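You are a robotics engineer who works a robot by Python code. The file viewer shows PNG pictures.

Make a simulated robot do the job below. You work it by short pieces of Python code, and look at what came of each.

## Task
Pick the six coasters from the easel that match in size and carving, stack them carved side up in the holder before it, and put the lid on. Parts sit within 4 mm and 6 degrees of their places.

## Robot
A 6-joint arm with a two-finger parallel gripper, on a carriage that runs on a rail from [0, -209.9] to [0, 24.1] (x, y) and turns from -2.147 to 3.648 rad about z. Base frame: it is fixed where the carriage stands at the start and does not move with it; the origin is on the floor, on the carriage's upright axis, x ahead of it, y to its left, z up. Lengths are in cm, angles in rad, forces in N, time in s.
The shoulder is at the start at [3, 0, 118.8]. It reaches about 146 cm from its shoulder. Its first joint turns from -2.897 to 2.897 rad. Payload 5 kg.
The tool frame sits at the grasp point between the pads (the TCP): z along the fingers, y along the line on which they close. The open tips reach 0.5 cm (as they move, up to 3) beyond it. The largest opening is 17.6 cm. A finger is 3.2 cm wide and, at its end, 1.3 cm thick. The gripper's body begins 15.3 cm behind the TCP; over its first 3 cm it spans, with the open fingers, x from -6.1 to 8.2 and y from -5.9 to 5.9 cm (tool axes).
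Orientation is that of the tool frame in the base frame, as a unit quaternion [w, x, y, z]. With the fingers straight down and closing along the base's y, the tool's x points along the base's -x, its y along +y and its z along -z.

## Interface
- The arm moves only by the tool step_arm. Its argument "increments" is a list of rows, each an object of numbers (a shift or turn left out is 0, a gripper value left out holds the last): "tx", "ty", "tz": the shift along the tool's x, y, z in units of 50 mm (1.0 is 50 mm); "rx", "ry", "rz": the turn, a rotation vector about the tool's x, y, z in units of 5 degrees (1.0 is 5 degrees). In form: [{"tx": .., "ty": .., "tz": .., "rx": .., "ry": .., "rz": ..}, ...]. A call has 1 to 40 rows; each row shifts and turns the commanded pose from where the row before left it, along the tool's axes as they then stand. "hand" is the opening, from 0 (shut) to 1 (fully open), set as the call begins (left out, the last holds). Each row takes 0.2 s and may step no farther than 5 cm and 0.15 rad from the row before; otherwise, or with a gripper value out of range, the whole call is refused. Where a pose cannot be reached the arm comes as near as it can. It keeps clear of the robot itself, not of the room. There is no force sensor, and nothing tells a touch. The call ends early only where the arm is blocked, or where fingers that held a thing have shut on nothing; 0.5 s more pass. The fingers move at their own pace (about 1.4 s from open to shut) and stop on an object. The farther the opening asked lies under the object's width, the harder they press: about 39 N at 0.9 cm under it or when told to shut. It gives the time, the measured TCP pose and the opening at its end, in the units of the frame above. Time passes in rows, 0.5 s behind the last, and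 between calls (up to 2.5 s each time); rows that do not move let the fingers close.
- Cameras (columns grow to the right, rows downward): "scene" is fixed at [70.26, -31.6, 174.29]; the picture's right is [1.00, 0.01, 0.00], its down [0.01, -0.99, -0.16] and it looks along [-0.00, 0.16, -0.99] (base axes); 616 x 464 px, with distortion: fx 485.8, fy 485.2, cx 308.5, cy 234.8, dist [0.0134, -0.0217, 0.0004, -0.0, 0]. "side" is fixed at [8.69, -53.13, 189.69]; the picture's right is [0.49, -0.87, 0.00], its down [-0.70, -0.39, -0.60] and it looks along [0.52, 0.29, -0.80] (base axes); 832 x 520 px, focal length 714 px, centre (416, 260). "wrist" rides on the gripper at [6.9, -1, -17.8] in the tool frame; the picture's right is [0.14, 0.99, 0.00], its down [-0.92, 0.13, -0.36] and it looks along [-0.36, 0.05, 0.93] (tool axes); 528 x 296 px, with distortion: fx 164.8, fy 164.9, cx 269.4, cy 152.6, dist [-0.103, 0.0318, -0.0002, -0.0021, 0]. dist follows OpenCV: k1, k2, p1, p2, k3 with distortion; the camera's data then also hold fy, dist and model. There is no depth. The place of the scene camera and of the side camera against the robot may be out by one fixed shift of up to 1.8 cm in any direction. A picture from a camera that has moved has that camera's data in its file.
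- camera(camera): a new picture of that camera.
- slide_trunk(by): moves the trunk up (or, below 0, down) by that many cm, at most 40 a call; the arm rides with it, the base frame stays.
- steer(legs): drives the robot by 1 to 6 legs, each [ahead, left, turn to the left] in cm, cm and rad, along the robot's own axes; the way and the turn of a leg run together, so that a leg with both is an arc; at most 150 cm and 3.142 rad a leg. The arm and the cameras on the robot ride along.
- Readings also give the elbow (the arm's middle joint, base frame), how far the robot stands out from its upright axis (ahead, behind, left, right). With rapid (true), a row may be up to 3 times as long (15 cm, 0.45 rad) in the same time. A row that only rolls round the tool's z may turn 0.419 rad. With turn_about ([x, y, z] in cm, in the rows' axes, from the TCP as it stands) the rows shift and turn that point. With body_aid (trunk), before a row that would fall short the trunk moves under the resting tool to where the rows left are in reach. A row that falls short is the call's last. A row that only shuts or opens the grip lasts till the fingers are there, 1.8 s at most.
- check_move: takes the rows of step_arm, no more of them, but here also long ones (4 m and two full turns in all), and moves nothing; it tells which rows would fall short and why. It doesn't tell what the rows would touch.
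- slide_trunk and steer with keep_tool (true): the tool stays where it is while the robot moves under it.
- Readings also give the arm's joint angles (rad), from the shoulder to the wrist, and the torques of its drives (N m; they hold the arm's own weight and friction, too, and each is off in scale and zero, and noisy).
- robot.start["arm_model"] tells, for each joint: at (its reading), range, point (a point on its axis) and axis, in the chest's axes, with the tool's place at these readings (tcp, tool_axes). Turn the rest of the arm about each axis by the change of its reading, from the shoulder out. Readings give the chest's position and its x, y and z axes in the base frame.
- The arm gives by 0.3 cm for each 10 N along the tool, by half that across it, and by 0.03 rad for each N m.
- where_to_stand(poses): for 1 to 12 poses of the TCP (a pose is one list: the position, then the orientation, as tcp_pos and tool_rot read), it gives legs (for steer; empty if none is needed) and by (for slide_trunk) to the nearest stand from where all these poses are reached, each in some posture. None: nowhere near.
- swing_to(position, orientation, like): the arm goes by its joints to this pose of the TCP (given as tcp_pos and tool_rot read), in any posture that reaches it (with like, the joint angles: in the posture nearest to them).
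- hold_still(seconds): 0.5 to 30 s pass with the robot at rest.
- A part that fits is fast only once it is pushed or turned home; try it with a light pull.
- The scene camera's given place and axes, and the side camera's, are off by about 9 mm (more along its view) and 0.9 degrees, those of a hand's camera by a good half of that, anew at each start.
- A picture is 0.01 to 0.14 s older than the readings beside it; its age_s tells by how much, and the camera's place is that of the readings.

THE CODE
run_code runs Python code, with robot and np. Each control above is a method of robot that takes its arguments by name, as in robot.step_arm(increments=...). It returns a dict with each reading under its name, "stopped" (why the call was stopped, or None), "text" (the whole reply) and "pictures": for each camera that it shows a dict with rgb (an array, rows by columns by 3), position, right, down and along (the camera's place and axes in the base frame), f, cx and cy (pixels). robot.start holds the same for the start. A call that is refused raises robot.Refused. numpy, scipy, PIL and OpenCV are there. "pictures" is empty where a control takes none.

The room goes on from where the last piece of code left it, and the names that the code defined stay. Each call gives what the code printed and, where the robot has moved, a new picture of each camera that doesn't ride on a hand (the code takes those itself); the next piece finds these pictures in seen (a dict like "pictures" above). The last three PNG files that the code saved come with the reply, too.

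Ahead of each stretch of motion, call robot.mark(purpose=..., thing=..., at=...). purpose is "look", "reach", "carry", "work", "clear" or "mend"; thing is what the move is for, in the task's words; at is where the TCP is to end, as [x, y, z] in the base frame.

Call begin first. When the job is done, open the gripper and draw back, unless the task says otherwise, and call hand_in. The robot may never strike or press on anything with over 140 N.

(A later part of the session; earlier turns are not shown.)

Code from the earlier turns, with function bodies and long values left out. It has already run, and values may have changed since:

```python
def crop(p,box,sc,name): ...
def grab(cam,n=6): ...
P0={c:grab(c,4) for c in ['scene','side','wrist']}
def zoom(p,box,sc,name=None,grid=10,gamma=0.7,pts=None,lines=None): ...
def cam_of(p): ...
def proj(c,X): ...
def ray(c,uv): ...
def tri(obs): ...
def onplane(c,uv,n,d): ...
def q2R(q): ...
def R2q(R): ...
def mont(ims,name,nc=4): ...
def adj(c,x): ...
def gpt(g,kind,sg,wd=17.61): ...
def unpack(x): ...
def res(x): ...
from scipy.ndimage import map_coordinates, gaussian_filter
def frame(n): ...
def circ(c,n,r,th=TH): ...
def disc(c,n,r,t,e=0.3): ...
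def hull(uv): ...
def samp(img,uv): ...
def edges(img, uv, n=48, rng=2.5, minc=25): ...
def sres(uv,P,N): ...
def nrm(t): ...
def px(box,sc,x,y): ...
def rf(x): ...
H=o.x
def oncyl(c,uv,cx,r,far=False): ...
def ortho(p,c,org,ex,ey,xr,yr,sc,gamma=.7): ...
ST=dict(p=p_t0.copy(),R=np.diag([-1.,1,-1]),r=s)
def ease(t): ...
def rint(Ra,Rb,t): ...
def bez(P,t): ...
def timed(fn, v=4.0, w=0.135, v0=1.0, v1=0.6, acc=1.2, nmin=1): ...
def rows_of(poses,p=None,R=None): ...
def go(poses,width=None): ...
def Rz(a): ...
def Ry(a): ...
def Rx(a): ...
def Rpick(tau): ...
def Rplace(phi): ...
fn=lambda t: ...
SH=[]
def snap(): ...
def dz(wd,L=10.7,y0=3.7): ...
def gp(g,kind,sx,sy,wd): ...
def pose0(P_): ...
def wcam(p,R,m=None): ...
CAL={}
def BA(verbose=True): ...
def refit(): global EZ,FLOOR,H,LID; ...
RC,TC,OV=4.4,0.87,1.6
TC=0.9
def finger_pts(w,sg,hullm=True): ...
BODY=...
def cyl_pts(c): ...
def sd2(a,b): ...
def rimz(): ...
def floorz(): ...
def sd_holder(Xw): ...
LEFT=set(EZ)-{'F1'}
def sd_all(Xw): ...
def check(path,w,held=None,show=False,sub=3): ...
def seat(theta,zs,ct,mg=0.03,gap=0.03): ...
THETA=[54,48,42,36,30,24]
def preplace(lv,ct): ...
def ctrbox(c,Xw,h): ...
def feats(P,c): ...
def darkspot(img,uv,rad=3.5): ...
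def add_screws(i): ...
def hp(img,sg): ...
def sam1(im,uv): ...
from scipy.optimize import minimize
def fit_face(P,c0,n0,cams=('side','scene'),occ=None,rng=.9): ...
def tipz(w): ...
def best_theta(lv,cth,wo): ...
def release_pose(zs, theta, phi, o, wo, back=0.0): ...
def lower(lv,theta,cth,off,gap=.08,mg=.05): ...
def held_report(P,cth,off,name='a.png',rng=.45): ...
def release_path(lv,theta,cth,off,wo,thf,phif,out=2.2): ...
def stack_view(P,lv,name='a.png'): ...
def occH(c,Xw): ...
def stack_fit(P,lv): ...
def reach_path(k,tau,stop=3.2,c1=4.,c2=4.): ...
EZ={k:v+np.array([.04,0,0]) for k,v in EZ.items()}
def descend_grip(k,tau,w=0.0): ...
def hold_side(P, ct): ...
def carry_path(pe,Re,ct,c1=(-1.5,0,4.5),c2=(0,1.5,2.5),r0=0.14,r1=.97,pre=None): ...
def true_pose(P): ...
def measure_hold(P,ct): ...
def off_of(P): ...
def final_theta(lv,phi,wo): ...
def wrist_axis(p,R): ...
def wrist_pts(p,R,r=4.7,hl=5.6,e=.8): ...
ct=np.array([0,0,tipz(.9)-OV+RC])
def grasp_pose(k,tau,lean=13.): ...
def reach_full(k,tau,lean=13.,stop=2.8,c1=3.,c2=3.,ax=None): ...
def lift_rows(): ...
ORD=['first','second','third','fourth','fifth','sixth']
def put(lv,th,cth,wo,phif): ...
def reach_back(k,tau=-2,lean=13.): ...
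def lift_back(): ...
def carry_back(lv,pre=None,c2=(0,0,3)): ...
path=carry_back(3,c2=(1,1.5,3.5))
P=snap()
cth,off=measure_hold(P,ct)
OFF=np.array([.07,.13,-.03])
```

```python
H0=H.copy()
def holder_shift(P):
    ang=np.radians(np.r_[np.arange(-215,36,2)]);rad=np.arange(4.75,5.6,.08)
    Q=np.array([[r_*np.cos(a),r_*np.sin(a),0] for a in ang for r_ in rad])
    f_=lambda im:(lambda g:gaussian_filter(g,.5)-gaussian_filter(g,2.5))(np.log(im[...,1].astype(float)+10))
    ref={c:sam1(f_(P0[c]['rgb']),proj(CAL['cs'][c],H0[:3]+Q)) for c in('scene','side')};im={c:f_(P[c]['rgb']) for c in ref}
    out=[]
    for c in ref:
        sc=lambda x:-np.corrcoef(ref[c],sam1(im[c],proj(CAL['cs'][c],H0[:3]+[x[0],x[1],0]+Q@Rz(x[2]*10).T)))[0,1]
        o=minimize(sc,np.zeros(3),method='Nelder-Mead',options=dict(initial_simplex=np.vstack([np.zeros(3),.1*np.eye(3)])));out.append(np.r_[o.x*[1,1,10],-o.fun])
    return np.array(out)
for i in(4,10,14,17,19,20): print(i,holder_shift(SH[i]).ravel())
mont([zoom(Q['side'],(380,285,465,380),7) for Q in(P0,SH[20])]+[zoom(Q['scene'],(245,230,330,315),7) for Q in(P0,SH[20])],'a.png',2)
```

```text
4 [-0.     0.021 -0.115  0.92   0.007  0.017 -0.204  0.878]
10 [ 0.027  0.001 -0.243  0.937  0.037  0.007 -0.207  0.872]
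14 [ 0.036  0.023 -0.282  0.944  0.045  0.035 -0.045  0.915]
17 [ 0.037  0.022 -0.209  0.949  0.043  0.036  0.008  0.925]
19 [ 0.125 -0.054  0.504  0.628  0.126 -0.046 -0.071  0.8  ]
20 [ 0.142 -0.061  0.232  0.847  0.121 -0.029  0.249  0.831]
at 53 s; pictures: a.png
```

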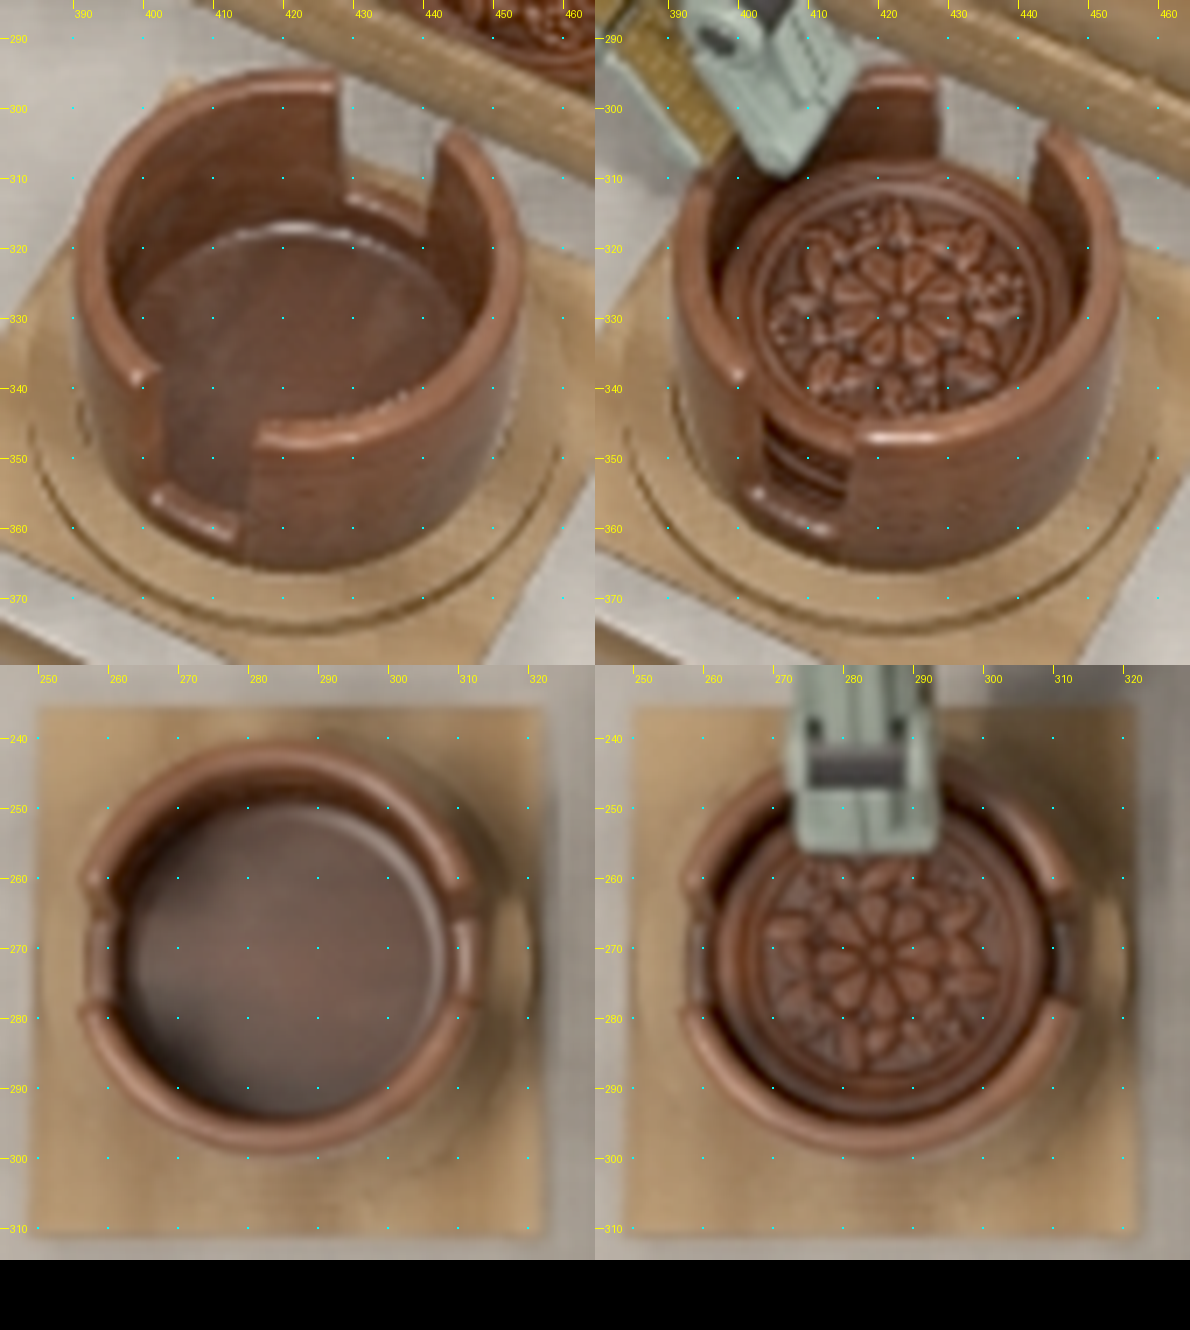

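```python
H[:2]=H0[:2]+[.13,-.045]
def fetch_back(k,lv,what,c2):
    path=reach_back(k,tau=-2.5);check(path,3.2);print(max(wrist_pts(p,R,4.2,4.3)[:,0].max() for p,R in path))
    robot.mark(purpose='reach',thing=ORD[lv]+' matching coaster ('+what+')',at=list(map(float,path[-1][0])))
    r=go(path,3.2);assert not r['stopped']
    r=go([path[-1]],0.0);LEFT.discard(k);assert .9<r['width']<1.4
    path=carry_back(lv,pre=lift_back(),c2=c2);check(path,.9,ct,True);return path
path=fetch_back('B3',4,'back row, middle',(1,0,3))
Pa=snap()
mont([zoom(Pa['wrist'],(240,100,310,180),7,gamma=.5),zoom(Pa['side'],ctrbox(CAL['cs']['side'],EZ['B3'],40),7)],'a.png',2)
```

```text
min clearance {'holder': 1.69, 'wall': 1.27, 'coast': 0.65, 'easel': 2.49}
89.68289622027439
rows 20 stopped None t 57.8 tcp [ 86.14 -23.    95.81] err [ 0.036 -0.019  0.014] rot err [0.003 0.001 0.006] width 3.13 
 q [0.274, 0.803, 0.0, 1.597, 0.021, 0.702, 1.278] tq [-3.91, -71.66, 1.03, -18.07, 0.71, -0.02, 0.03] chest [0.06, 0.0, 118.88]
rows 1 stopped None t 58.5 tcp [ 86.04 -22.96  95.83] err [-0.064  0.021  0.034] rot err [0.004 0.011 0.003] width 1.15 
 q [0.274, 0.803, 0.0, 1.593, 0.017, 0.714, 1.281] tq [-4.64, -71.55, 1.44, -20.33, 1.02, -1.79, 0.06] chest [0.06, 0.0, 118.88]
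[ 86.278 -22.981  95.941] {'holder': 14.28, 'wall': 1.12, 'coast': 1.4, 'easel': -0.33}
[ 86.408 -22.981  96.23 ] {'holder': 14.48, 'wall': 1.06, 'coast': 1.41, 'easel': -0.32}
[ 86.502 -22.981  96.616] {'holder': 14.66, 'wall': 1.04, 'coast': 1.44, 'easel': -0.32}
[ 86.518 -22.981  97.098] {'holder': 14.83, 'wall': 1.07, 'coast': 1.49, 'easel': -0.27}
[ 86.018 -22.981  97.398] {'holder': 14.48, 'wall': 1.29, 'coast': 1.52, 'easel': -0.33}
[ 85.018 -22.981  97.948] {'holder': 13.6, 'wall': 1.96, 'coast': 1.54, 'easel': -0.33}
[ 83.518 -22.981  98.598] {'holder': 12.31, 'wall': 3.13, 'coast': 1.65, 'easel': -0.11}
[ 82.41  -22.799  99.05 ] {'holder': 11.06, 'wall': 4.23, 'coast': 2.23, 'easel': 1.3}
[ 81.093 -22.514  99.327] {'holder': 9.47, 'wall': 4.53, 'coast': 3.16, 'easel': 1.75}
[ 79.796 -22.172  99.366] {'holder': 7.9, 'wall': 4.44, 'coast': 4.33, 'easel': 2.88}
[ 78.59  -21.811  99.225] {'holder': 6.54, 'wall': 4.43, 'coast': 5.46, 'easel': 4.23}
[ 77.426 -21.437  98.952] {'holder': 5.45, 'wall': 4.58, 'coast': 5.52, 'easel': 5.35}
[ 76.279 -21.058  98.571] {'holder': 4.68, 'wall': 4.96, 'coast': 5.57, 'easel': 5.79}
[ 75.134 -20.678  98.096] {'holder': 4.03, 'wall': 5.42, 'coast': 5.75, 'easel': 6.35}
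[ 73.983 -20.307  97.538] {'holder': 3.71, 'wall': 6.28, 'coast': 6.06, 'easel': 6.89}
[ 72.82  -19.948  96.904] {'holder': 3.49, 'wall': 7.3, 'coast': 6.44, 'easel': 7.26}
[ 71.644 -19.611  96.196] {'holder': 3.3, 'wall': 8.67, 'coast': 6.84, 'easel': 7.54}
[ 70.457 -19.299  95.414] {'holder': 3.08, 'wall': 10.46, 'coast': 7.26, 'easel': 7.78}
[ 69.323 -19.031  94.593] {'holder': 2.81, 'wall': 12.6, 'coast': 7.69, 'easel': 7.97}
[ 68.365 -18.829  93.825] {'holder': 2.5, 'wall': 14.84, 'coast': 8.08, 'easel': 8.12}
[ 67.597 -18.683  93.13 ] {'holder': 2.17, 'wall': 16.65, 'coast': 8.41, 'easel': 8.23}
[ 67.02  -18.581  92.524] {'holder': 1.86, 'wall': 18.02, 'coast': 8.66, 'easel': 8.31}
[ 66.632 -18.514  92.031] {'holder': 1.59, 'wall': 19.1, 'coast': 8.82, 'easel': 8.28}
[ 66.372 -18.49   91.538] {'holder': 1.26, 'wall': 19.82, 'coast': 8.91, 'easel': 8.05}
min clearance {'holder': 1.26, 'wall': 1.04, 'coast': 1.4, 'easel': -0.33}
snap 21 cam in cmd tool [  7.001  -0.806 -17.616] in meas [  7.058  -0.92  -17.54 ]
at 59 s; pictures: scene, side, a.png
```

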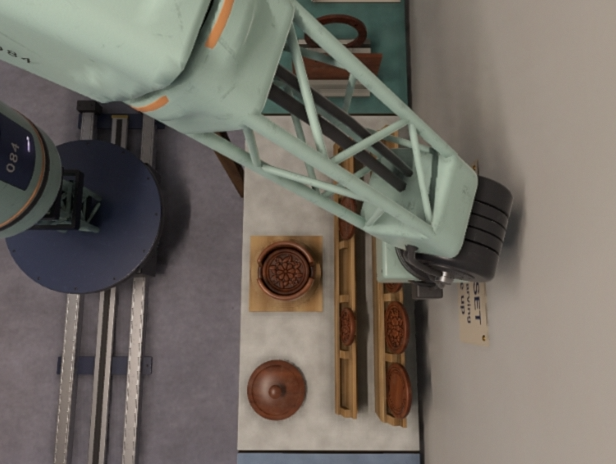

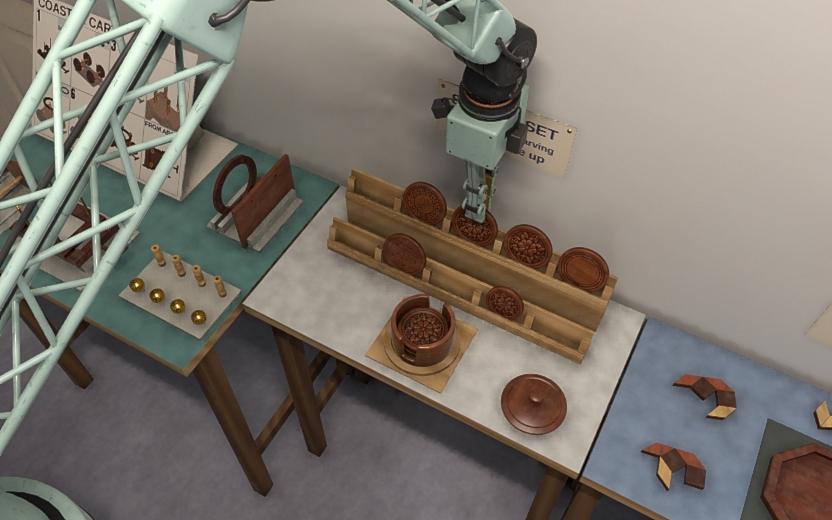

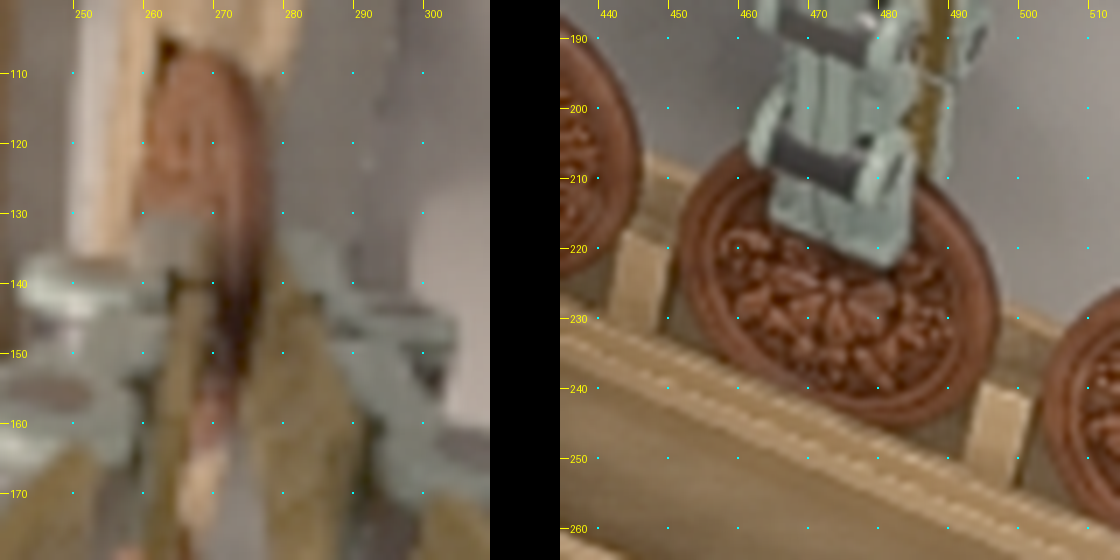

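```python
robot.mark(purpose='carry',thing='fifth coaster, into the holder',at=list(map(float,seat(THETA[4],floorz()+4*TC,ct)[0])))
r=go(path)
P=snap();cth,off=measure_hold(P,ct);th=best_theta(4,cth,1.7)
```

```text
rows 24 stopped None t 63.7 tcp [ 66.39 -18.46  91.74] err [0.018 0.03  0.202] rot err [-0.003  0.003 -0.004] width 0.88 
 q [-0.155, 0.909, 0.0, 2.108, -1.34, 1.049, 1.426] tq [-3.3, -65.1, 0.81, -5.14, -0.02, 3.07, 0.11] chest [0.08, 0.0, 118.88]
snap 22 cam in cmd tool [  6.762  -0.901 -17.769] in meas [  6.859  -0.793 -17.605]
screws 8 corr [ 0.025  0.11  -0.053 -0.002  0.     0.   ] rms 0.57
coaster [ 66.322 -23.208  88.61 ] vs plan [-0.12   0.035  0.096] n [ 0.    -0.534  0.846] theta 32.25843585603988 [np.float64(0.7599099663832598), np.float64(0.7245821778257292)]
hold [ 0.086 -0.007  5.686] plan [0.    0.    5.528] n in tool [ 0.001 -1.     0.018]
off [0.041 0.136 0.031]
theta 31.5 u0 3.976492369035829
at 64 s; pictures: scene, side, a.png
```

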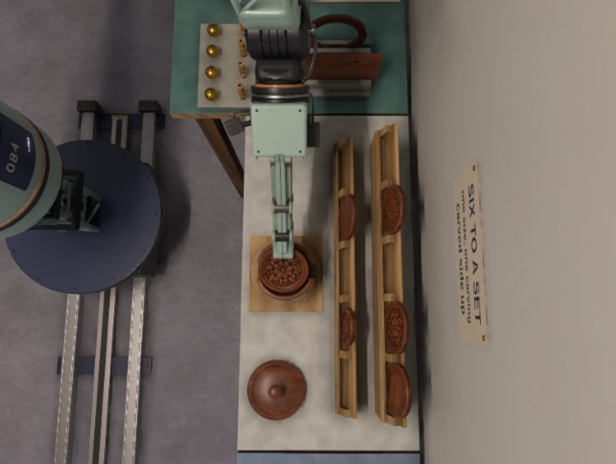

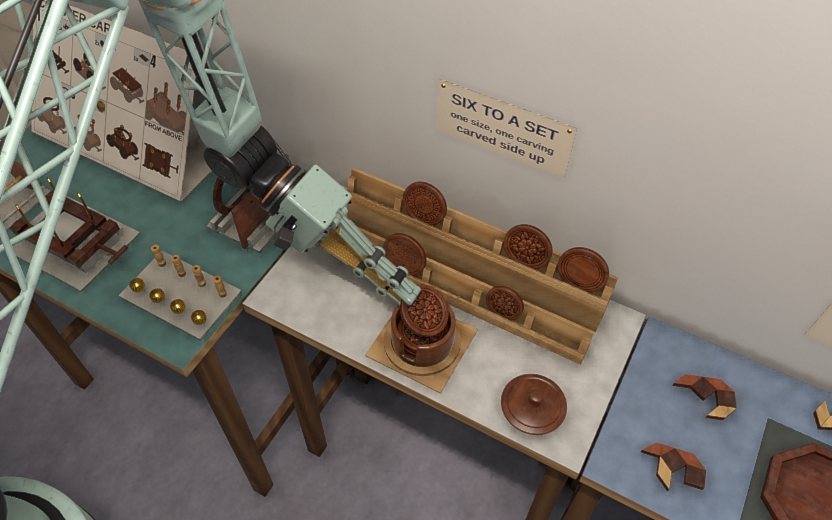

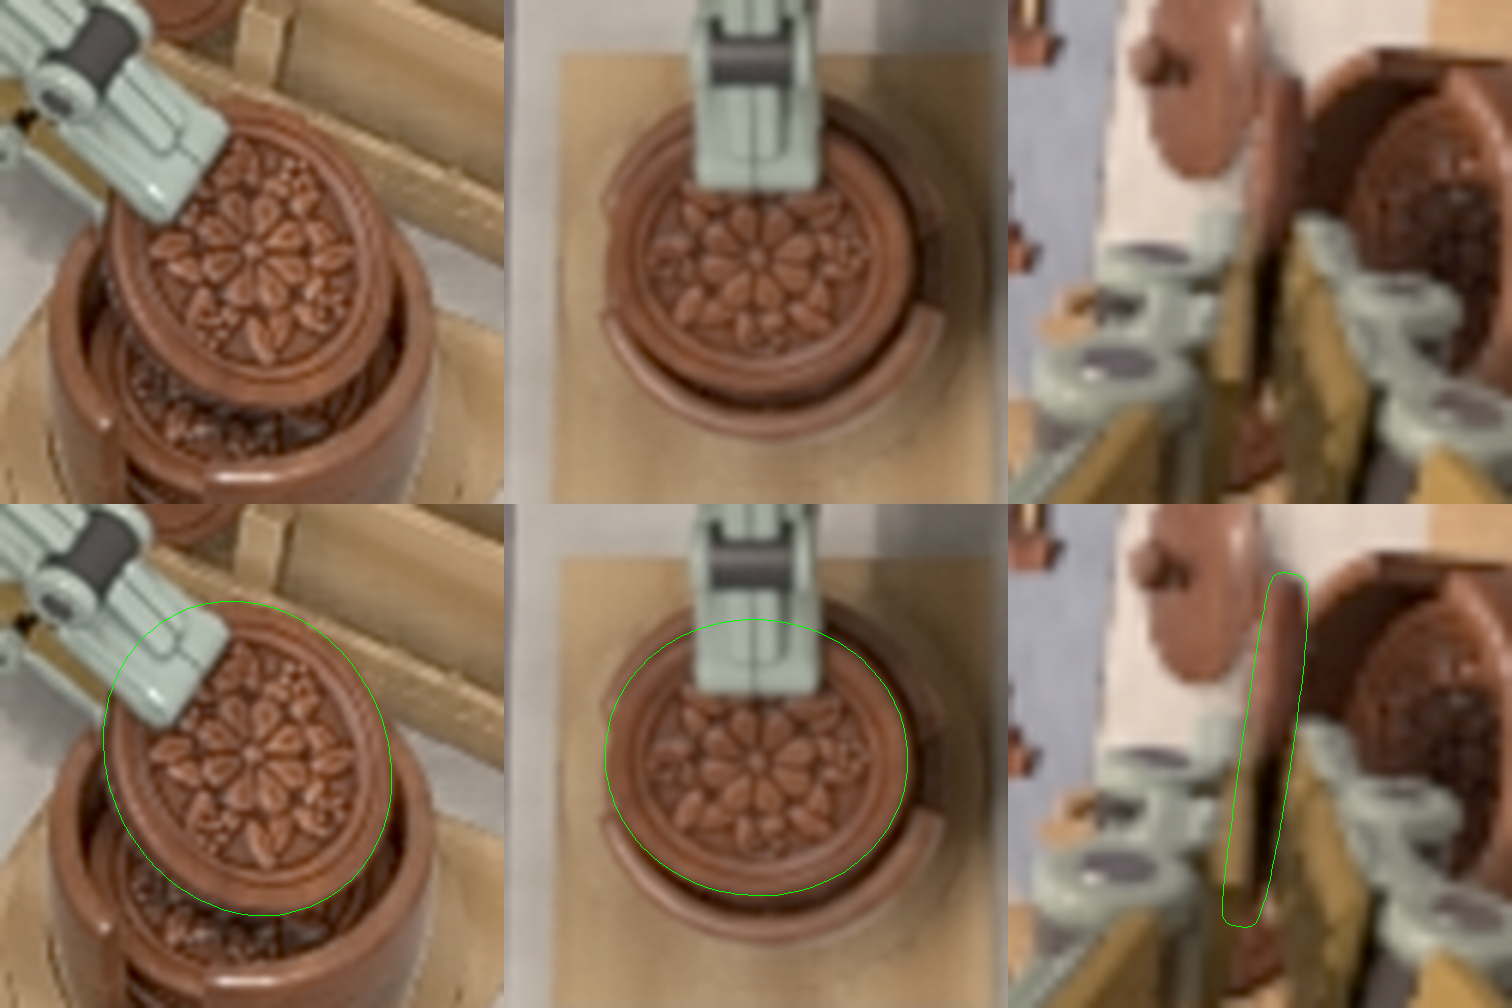

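```python
OFF=np.array([.13,.10,-.04])
def lower(lv,theta,cth,off,gap=.08,mg=.05):
    p,R,u0=seat(theta,floorz()+TC*lv,cth,mg=mg,gap=gap);p=p-off;pa,Ra=ST['p'].copy(),ST['R'].copy();ca=pa+Ra@cth;ce=p+R@cth;hh=ca[2]-ce[2]
    def fn(t):
        Q=rint(Ra,R,ease(t*1.6));return bez([ca,ce+[0,.35,hh*.75],ce+[0,.35,hh*.2],ce],t)-Q@cth,Q
    return timed(fn,v=1.4,v0=.7,v1=.2,acc=.6)
put(4,31,cth,1.7,53)
print(holder_shift(SH[-1]))
```

```text
min clearance {'holder': 0.05, 'wall': 19.97, 'coast': 7.99, 'easel': 5.76}
rows 5 stopped None t 65.2 tcp [ 66.3  -18.71  88.27] err [-0.099 -0.052 -0.027] rot err [ 0.001 -0.003  0.006] width 0.88 
 q [-0.155, 0.965, 0.0, 2.103, -1.382, 1.04, 1.492] tq [-4.7, -65.63, 1.04, -5.21, 0.66, 2.83, -0.05] chest [0.07, 0.0, 118.88]
snap 23 cam in cmd tool [  6.969  -0.766 -17.584] in meas [  6.743  -0.734 -17.693]
coaster [ 66.354 -23.356  85.184] vs plan [-0.088  0.078 -0.148] n [-0.002 -0.534  0.845] theta 32.30435180060262 [np.float64(0.7258060329998172), np.float64(0.7039293236587156)]
final theta 26.5
min clearance {'holder': 0.05, 'wall': 19.97, 'coast': 9.54, 'easel': 8.21}
rows 8 stopped None t 67.9 tcp [ 66.34 -17.27  90.61] err [-0.059  0.051 -0.041] rot err [0.003 0.001 0.008] width 1.67 
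 q [-0.044, 0.771, 0.0, 2.149, -1.251, 0.684, 1.213] tq [-3.83, -61.49, 0.36, -9.07, 0.14, 2.19, 0.25] chest [0.1, 0.0, 118.88]
snap 24 cam in cmd tool [  6.959  -0.971 -17.724] in meas [  6.828  -0.937 -17.759]
level 4 centre [ 66.327 -23.082  83.015] vs ideal [-0.115 -0.069 -0.035] tilt 1.0 [0.75 0.71]
[[ 0.056 -0.078 -0.451  0.568]
 [ 0.065 -0.059 -0.051  0.865]]
at 68 s; pictures: scene, side, b.png, a.png
```

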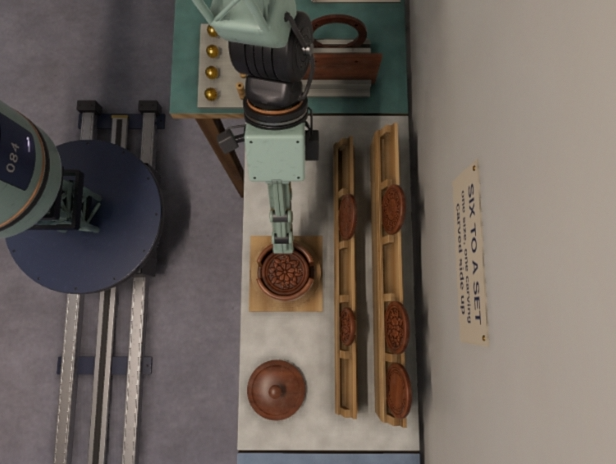

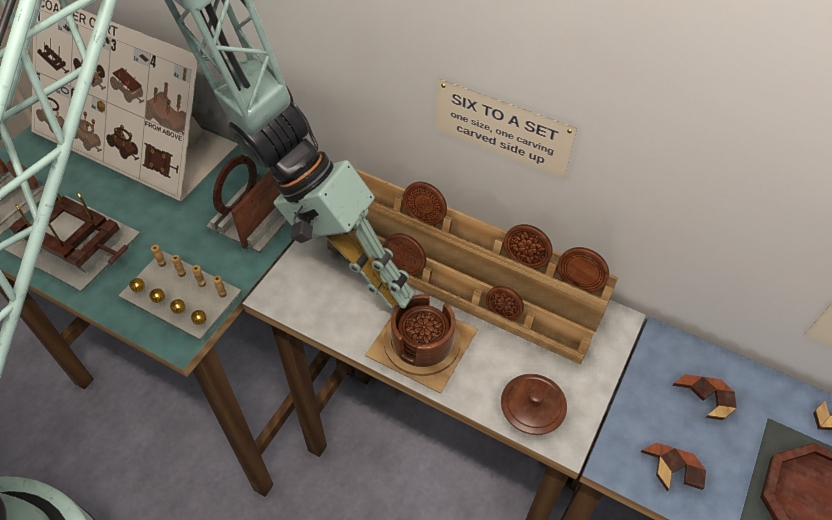

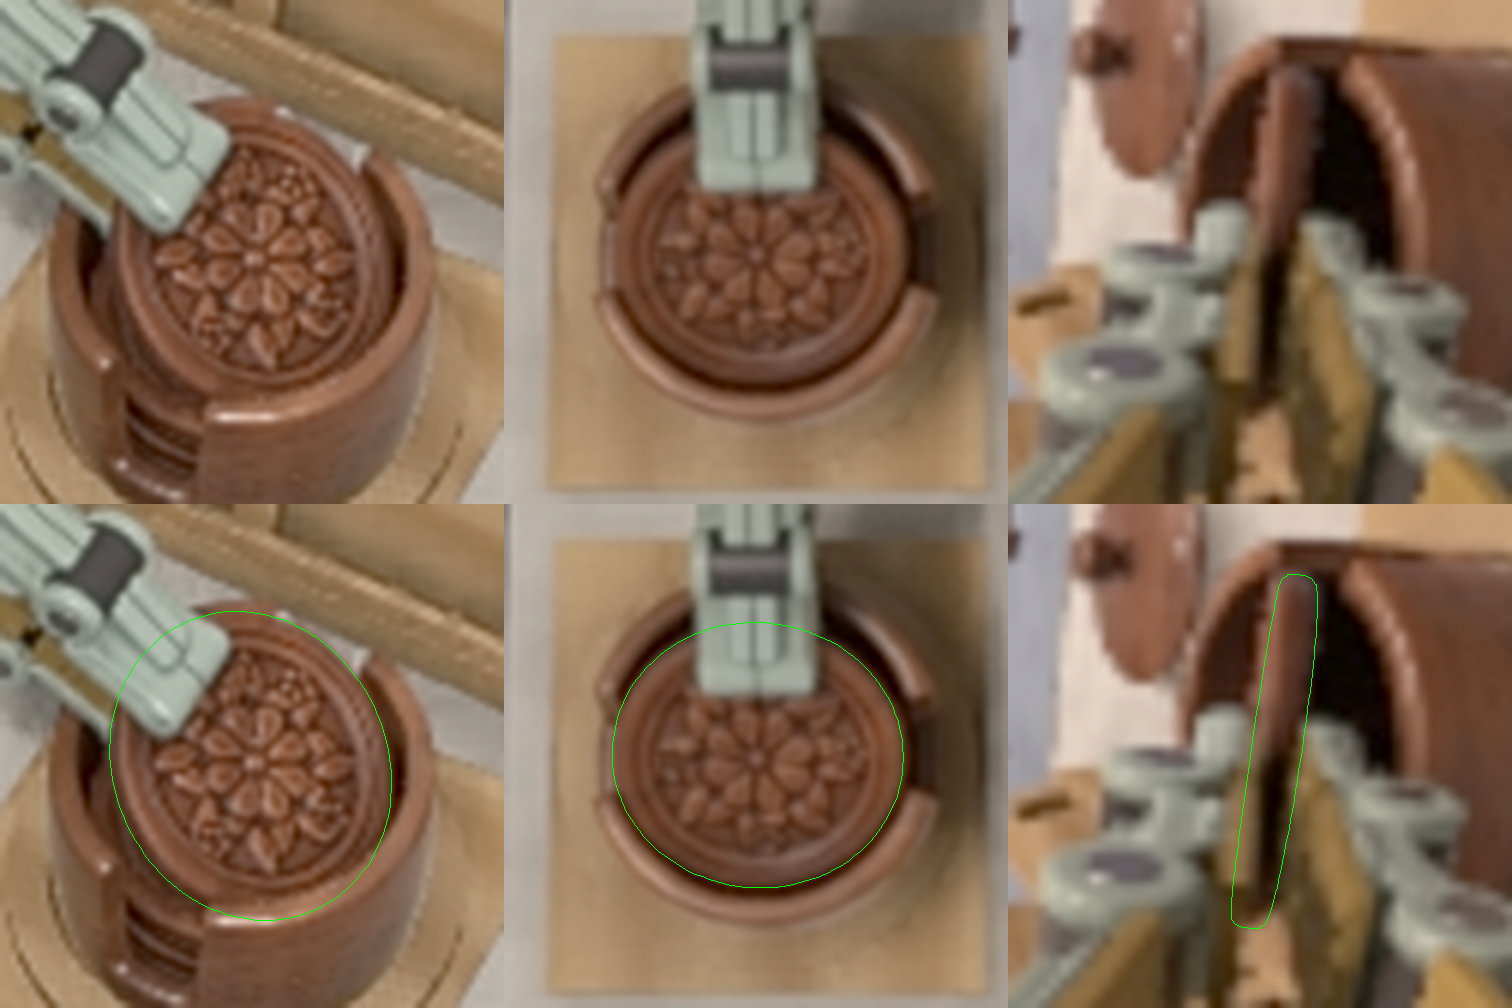

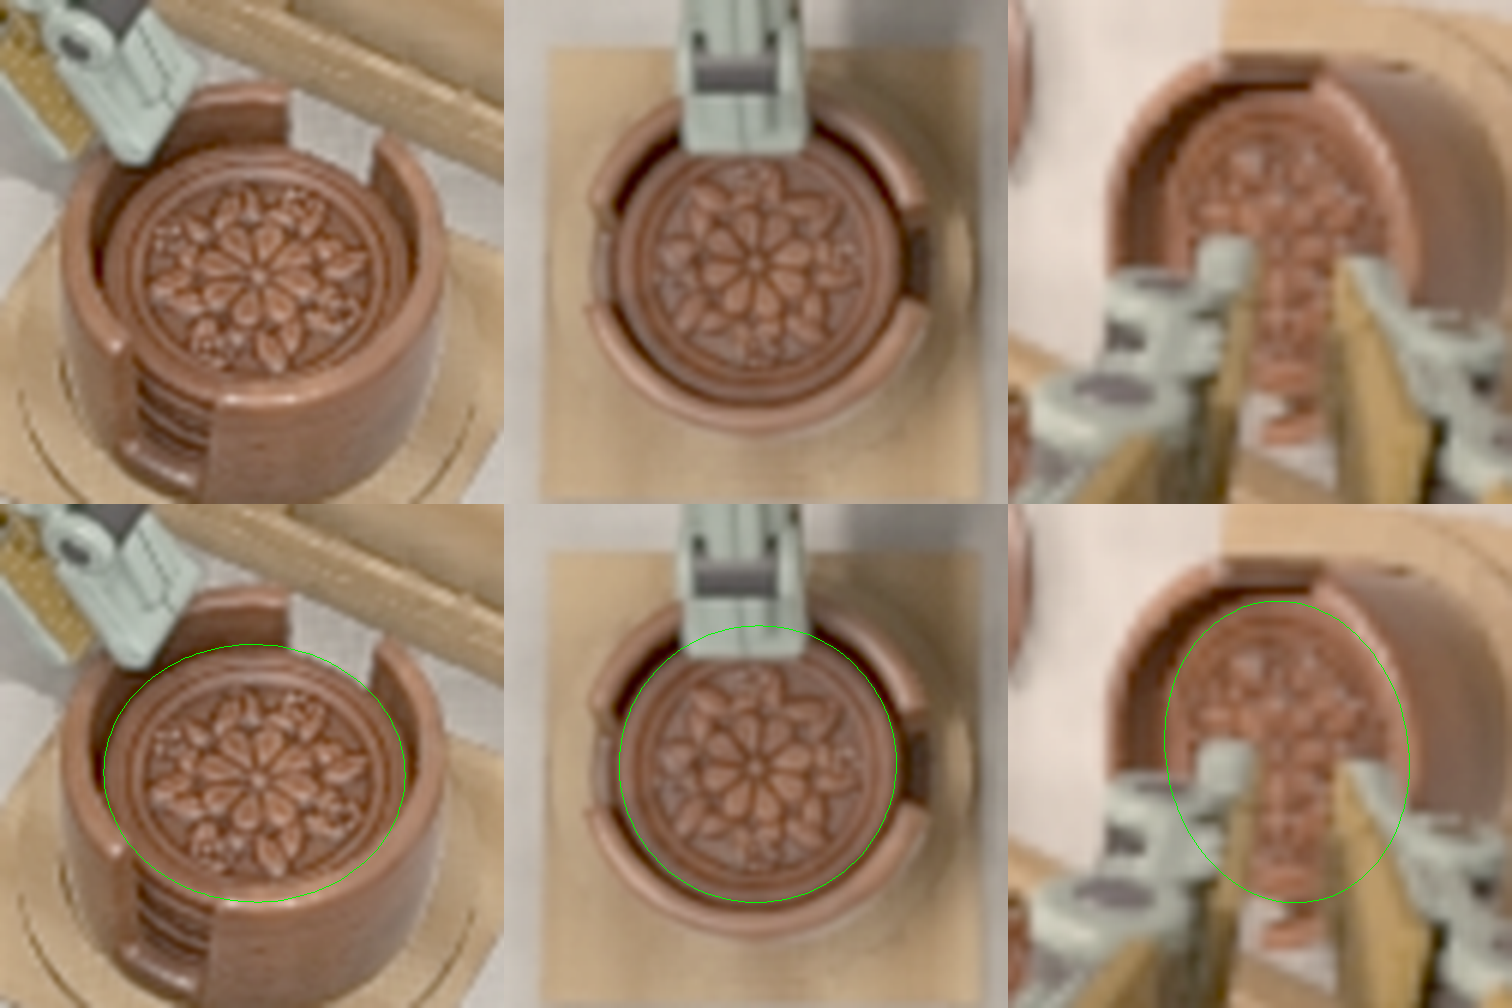

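```python
H[:2]=H0[:2]+[.06,-.065];OFF=np.array([.08,.11,-.06])
path=fetch_back('B4',5,'back row, fourth',(1,-.7,3))
Pa=snap()
mont([zoom(Pa['wrist'],(240,100,310,180),7,gamma=.5),zoom(Pa['side'],ctrbox(CAL['cs']['side'],EZ['B4'],40),7)],'a.png',2)
```

```text
min clearance {'holder': 1.83, 'wall': 1.27, 'coast': 0.65, 'easel': 2.49}
89.93962036616927
rows 20 stopped None t 72.4 tcp [ 86.27 -33.12  95.69] err [ 0.17   0.063 -0.106] rot err [0.004 0.003 0.003] width 3.17 
 q [0.386, 0.843, 0.0, 1.501, 0.026, 0.759, 1.162] tq [-4.43, -74.04, 1.3, -18.97, 0.9, 0.06, 0.1] chest [0.07, 0.0, 118.88]
rows 1 stopped None t 73.1 tcp [ 85.98 -33.26  95.72] err [-0.12  -0.077 -0.076] rot err [0.004 0.014 0.003] width 1.21 
 q [0.386, 0.845, 0.0, 1.496, 0.023, 0.773, 1.166] tq [-5.19, -74.2, 0.51, -21.44, 1.22, -1.95, 0.05] chest [0.06, 0.0, 118.88]
[ 86.275 -33.183  95.941] {'holder': 15.52, 'wall': 1.13, 'coast': 1.4, 'easel': -0.33}
[ 86.405 -33.183  96.23 ] {'holder': 15.72, 'wall': 1.06, 'coast': 1.41, 'easel': -0.33}
[ 86.498 -33.183  96.616] {'holder': 15.93, 'wall': 1.05, 'coast': 1.44, 'easel': -0.32}
[ 86.515 -33.183  97.098] {'holder': 16.13, 'wall': 1.07, 'coast': 1.49, 'easel': -0.27}
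[ 86.015 -33.183  97.398] {'holder': 15.87, 'wall': 1.3, 'coast': 1.52, 'easel': -0.33}
[ 85.015 -33.183  97.948] {'holder': 15.12, 'wall': 1.96, 'coast': 1.54, 'easel': -0.32}
[ 83.515 -33.183  98.598] {'holder': 14.01, 'wall': 3.13, 'coast': 1.65, 'easel': -0.11}
[ 82.424 -32.851  99.045] {'holder': 12.78, 'wall': 4.21, 'coast': 2.27, 'easel': 1.33}
[ 81.123 -32.102  99.301] {'holder': 11.13, 'wall': 4.33, 'coast': 1.72, 'easel': 1.74}
[ 79.853 -31.101  99.303] {'holder': 9.49, 'wall': 4.11, 'coast': 1.46, 'easel': 2.91}
[ 78.668 -30.001  99.117] {'holder': 8.03, 'wall': 4.05, 'coast': 1.4, 'easel': 4.28}
[ 77.52  -28.842  98.791] {'holder': 6.79, 'wall': 4.11, 'coast': 1.9, 'easel': 5.32}
[ 76.383 -27.645  98.35 ] {'holder': 5.69, 'wall': 4.16, 'coast': 2.78, 'easel': 5.79}
[ 75.243 -26.43   97.811] {'holder': 4.73, 'wall': 4.55, 'coast': 3.59, 'easel': 6.38}
[ 74.091 -25.211  97.184] {'holder': 4.05, 'wall': 5.37, 'coast': 4.28, 'easel': 6.94}
[ 72.922 -24.001  96.477] {'holder': 3.56, 'wall': 6.41, 'coast': 4.91, 'easel': 7.43}
[ 71.734 -22.814  95.696] {'holder': 3.2, 'wall': 7.83, 'coast': 5.52, 'easel': 7.71}
[ 70.531 -21.661  94.839] {'holder': 2.89, 'wall': 9.69, 'coast': 6.14, 'easel': 7.79}
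[ 69.36  -20.596  93.937] {'holder': 2.58, 'wall': 11.96, 'coast': 6.78, 'easel': 7.87}
[ 68.364 -19.737  93.098] {'holder': 2.26, 'wall': 14.36, 'coast': 7.41, 'easel': 7.92}
[ 67.563 -19.082  92.347] {'holder': 1.95, 'wall': 16.46, 'coast': 7.95, 'easel': 8.0}
[ 66.961 -18.617  91.699] {'holder': 1.67, 'wall': 17.95, 'coast': 8.38, 'easel': 8.12}
[ 66.556 -18.322  91.178] {'holder': 1.45, 'wall': 19.11, 'coast': 8.67, 'easel': 8.2}
[ 66.292 -18.133  90.677] {'holder': 1.17, 'wall': 19.89, 'coast': 8.85, 'easel': 7.96}
min clearance {'holder': 1.17, 'wall': 1.05, 'coast': 1.4, 'easel': -0.33}
snap 25 cam in cmd tool [  6.923  -0.764 -17.594] in meas [  7.078  -0.867 -17.624]
at 73 s; pictures: scene, side, a.png
```

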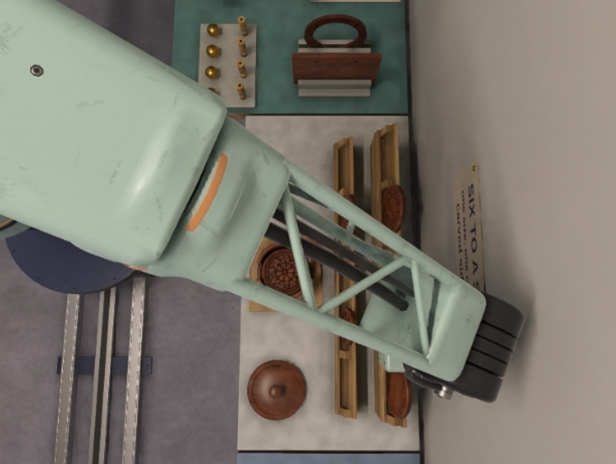

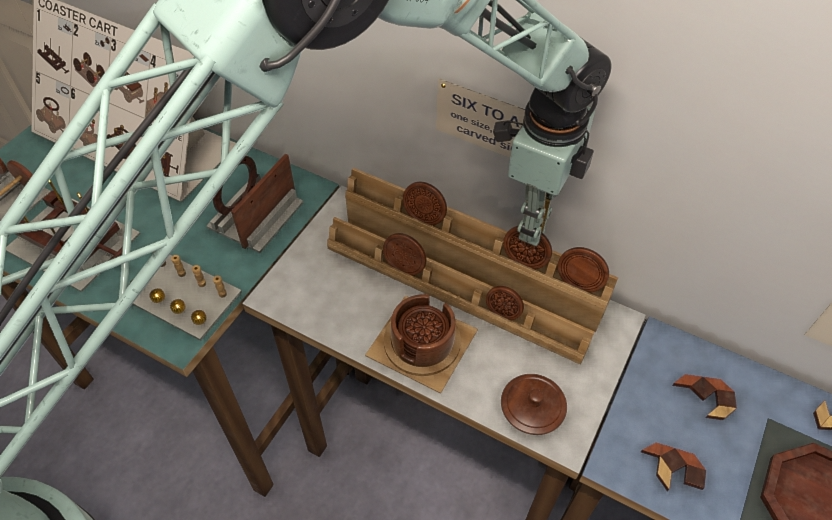

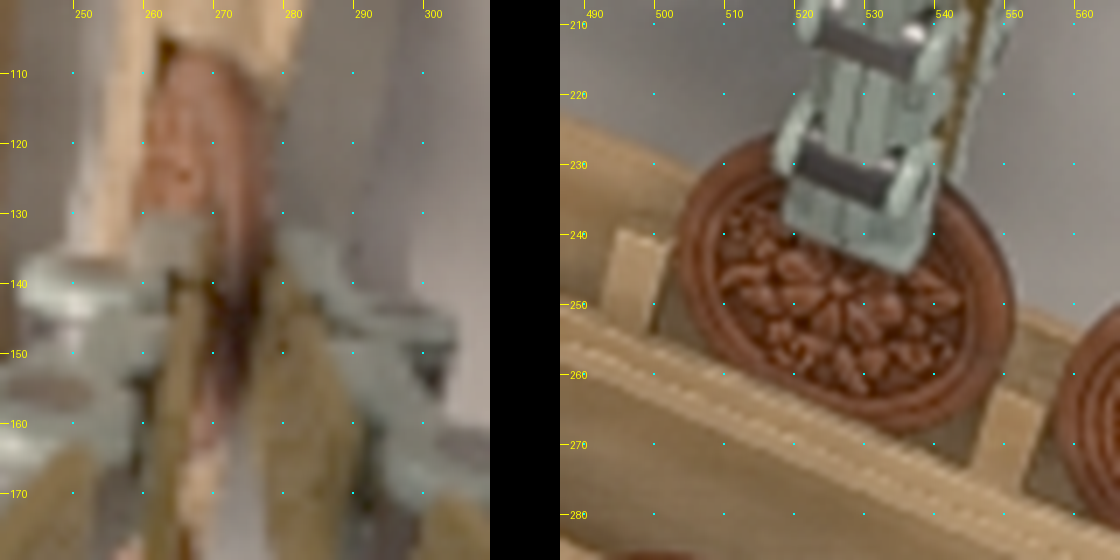

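```python
robot.mark(purpose='carry',thing='sixth coaster, into the holder',at=list(map(float,seat(THETA[5],floorz()+5*TC,ct)[0])))
r=go(path)
P=snap();cth,off=measure_hold(P,ct);th=best_theta(5,cth,1.8)
p,R,u0=seat(th,floorz()+5*TC,cth);print('wrist low',wrist_pts(p,R,4.2,4.3).min(0),wrist_pts(p,R,4.2,4.3).max(0),'body low',(p+BODY@R.T).min(0))
```

```text
rows 24 stopped None t 78.3 tcp [ 66.32 -17.97  90.63] err [ 0.028  0.163 -0.047] rot err [-0.001  0.004 -0.   ] width 0.89 
 q [-0.188, 0.976, 0.0, 2.086, -1.342, 1.145, 1.48] tq [-2.54, -65.9, 1.0, -5.4, 0.42, 3.32, 0.12] chest [0.08, 0.0, 118.88]
snap 26 cam in cmd tool [  6.892  -0.821 -17.845] in meas [  6.965  -0.932 -17.7  ]
screws 8 corr [ 0.066  0.14  -0.04  -0.002  0.001 -0.001] rms 0.69
coaster [ 66.165 -22.949  88.223] vs plan [-0.208  0.244  0.072] n [-0.002 -0.44   0.898] theta 26.118394064111737 [np.float64(0.7725758940437397), np.float64(0.7574957897328144)]
hold [ 0.163 -0.016  5.605] plan [0.    0.    5.528] n in tool [ 0.004 -1.     0.014]
off [ 0.041  0.252 -0.061]
theta 26.0 u0 4.147426787661251
wrist low [62.03   7.254 98.52 ] [ 71.041  15.842 107.302] body low [57.936 -7.217 89.717]
at 78 s; pictures: scene, side, a.png
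```

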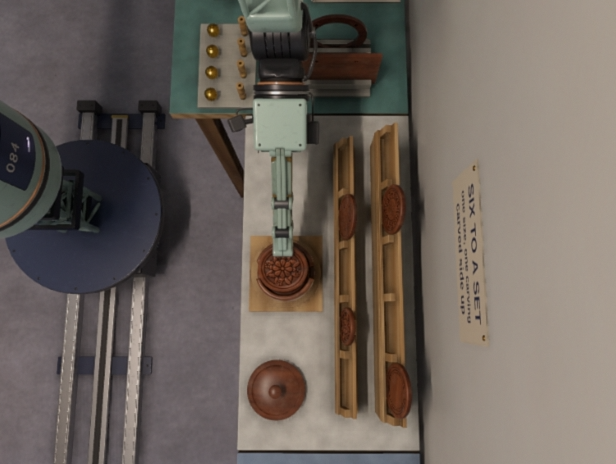

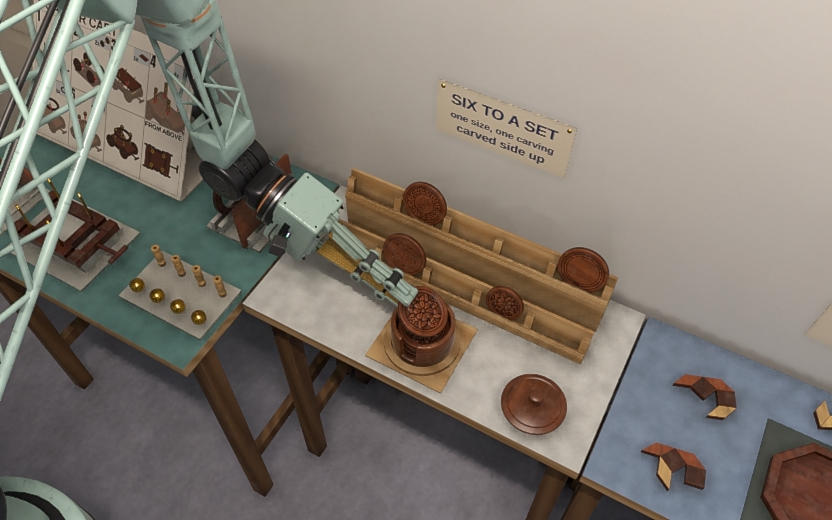

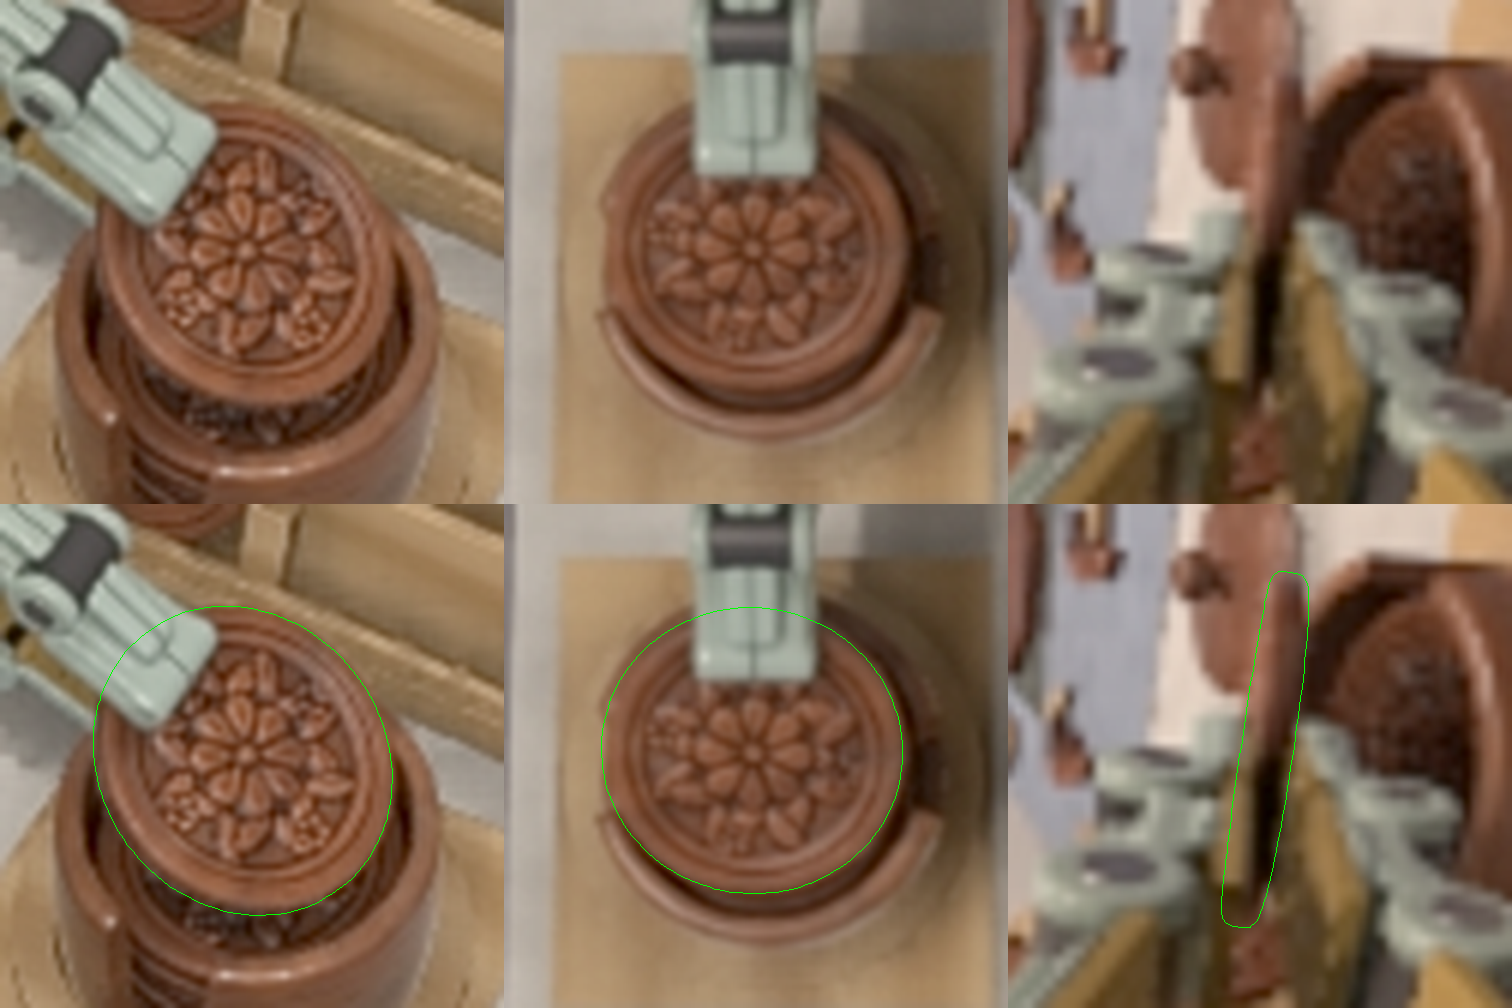

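```python
OFF=np.array([.07,.16,-.06]);th=24.5
path=lower(5,th,cth,OFF);check([(p+OFF,R) for p,R in path],.9,cth)
r=go(path)
P=snap();c_,n_=held_report(P,cth,OFF,'b.png');print('off',off_of(P))
print('u0',H[1]-c_[1]+RC*np.cos(np.radians(th))-TC/2*np.sin(np.radians(th)))
```

```text
min clearance {'holder': 0.05, 'wall': 19.96, 'coast': 8.18, 'easel': 6.18}
rows 4 stopped None t 79.4 tcp [ 66.51 -18.44  88.36] err [ 0.044 -0.011  0.169] rot err [-0.003  0.005  0.004] width 0.89 
 q [-0.185, 1.023, 0.0, 2.07, -1.365, 1.155, 1.515] tq [-4.52, -66.85, 0.33, -4.56, 0.37, 3.45, 0.12] chest [0.08, -0.01, 118.88]
snap 27 cam in cmd tool [  6.856  -0.755 -17.849] in meas [  6.876  -0.605 -17.798]
coaster [ 66.3   -23.344  85.828] vs plan [-0.072  0.029  0.013] n [-0.003 -0.419  0.908] theta 24.746829960408263 [np.float64(0.7714050516892484), np.float64(0.7748404204526658)]
screws 8 corr [-0.026  0.124 -0.081 -0.003 -0.001  0.   ] rms 0.69
off [-0.002  0.195 -0.052]
u0 4.127875533698697
at 79 s; pictures: scene, side, b.png
```

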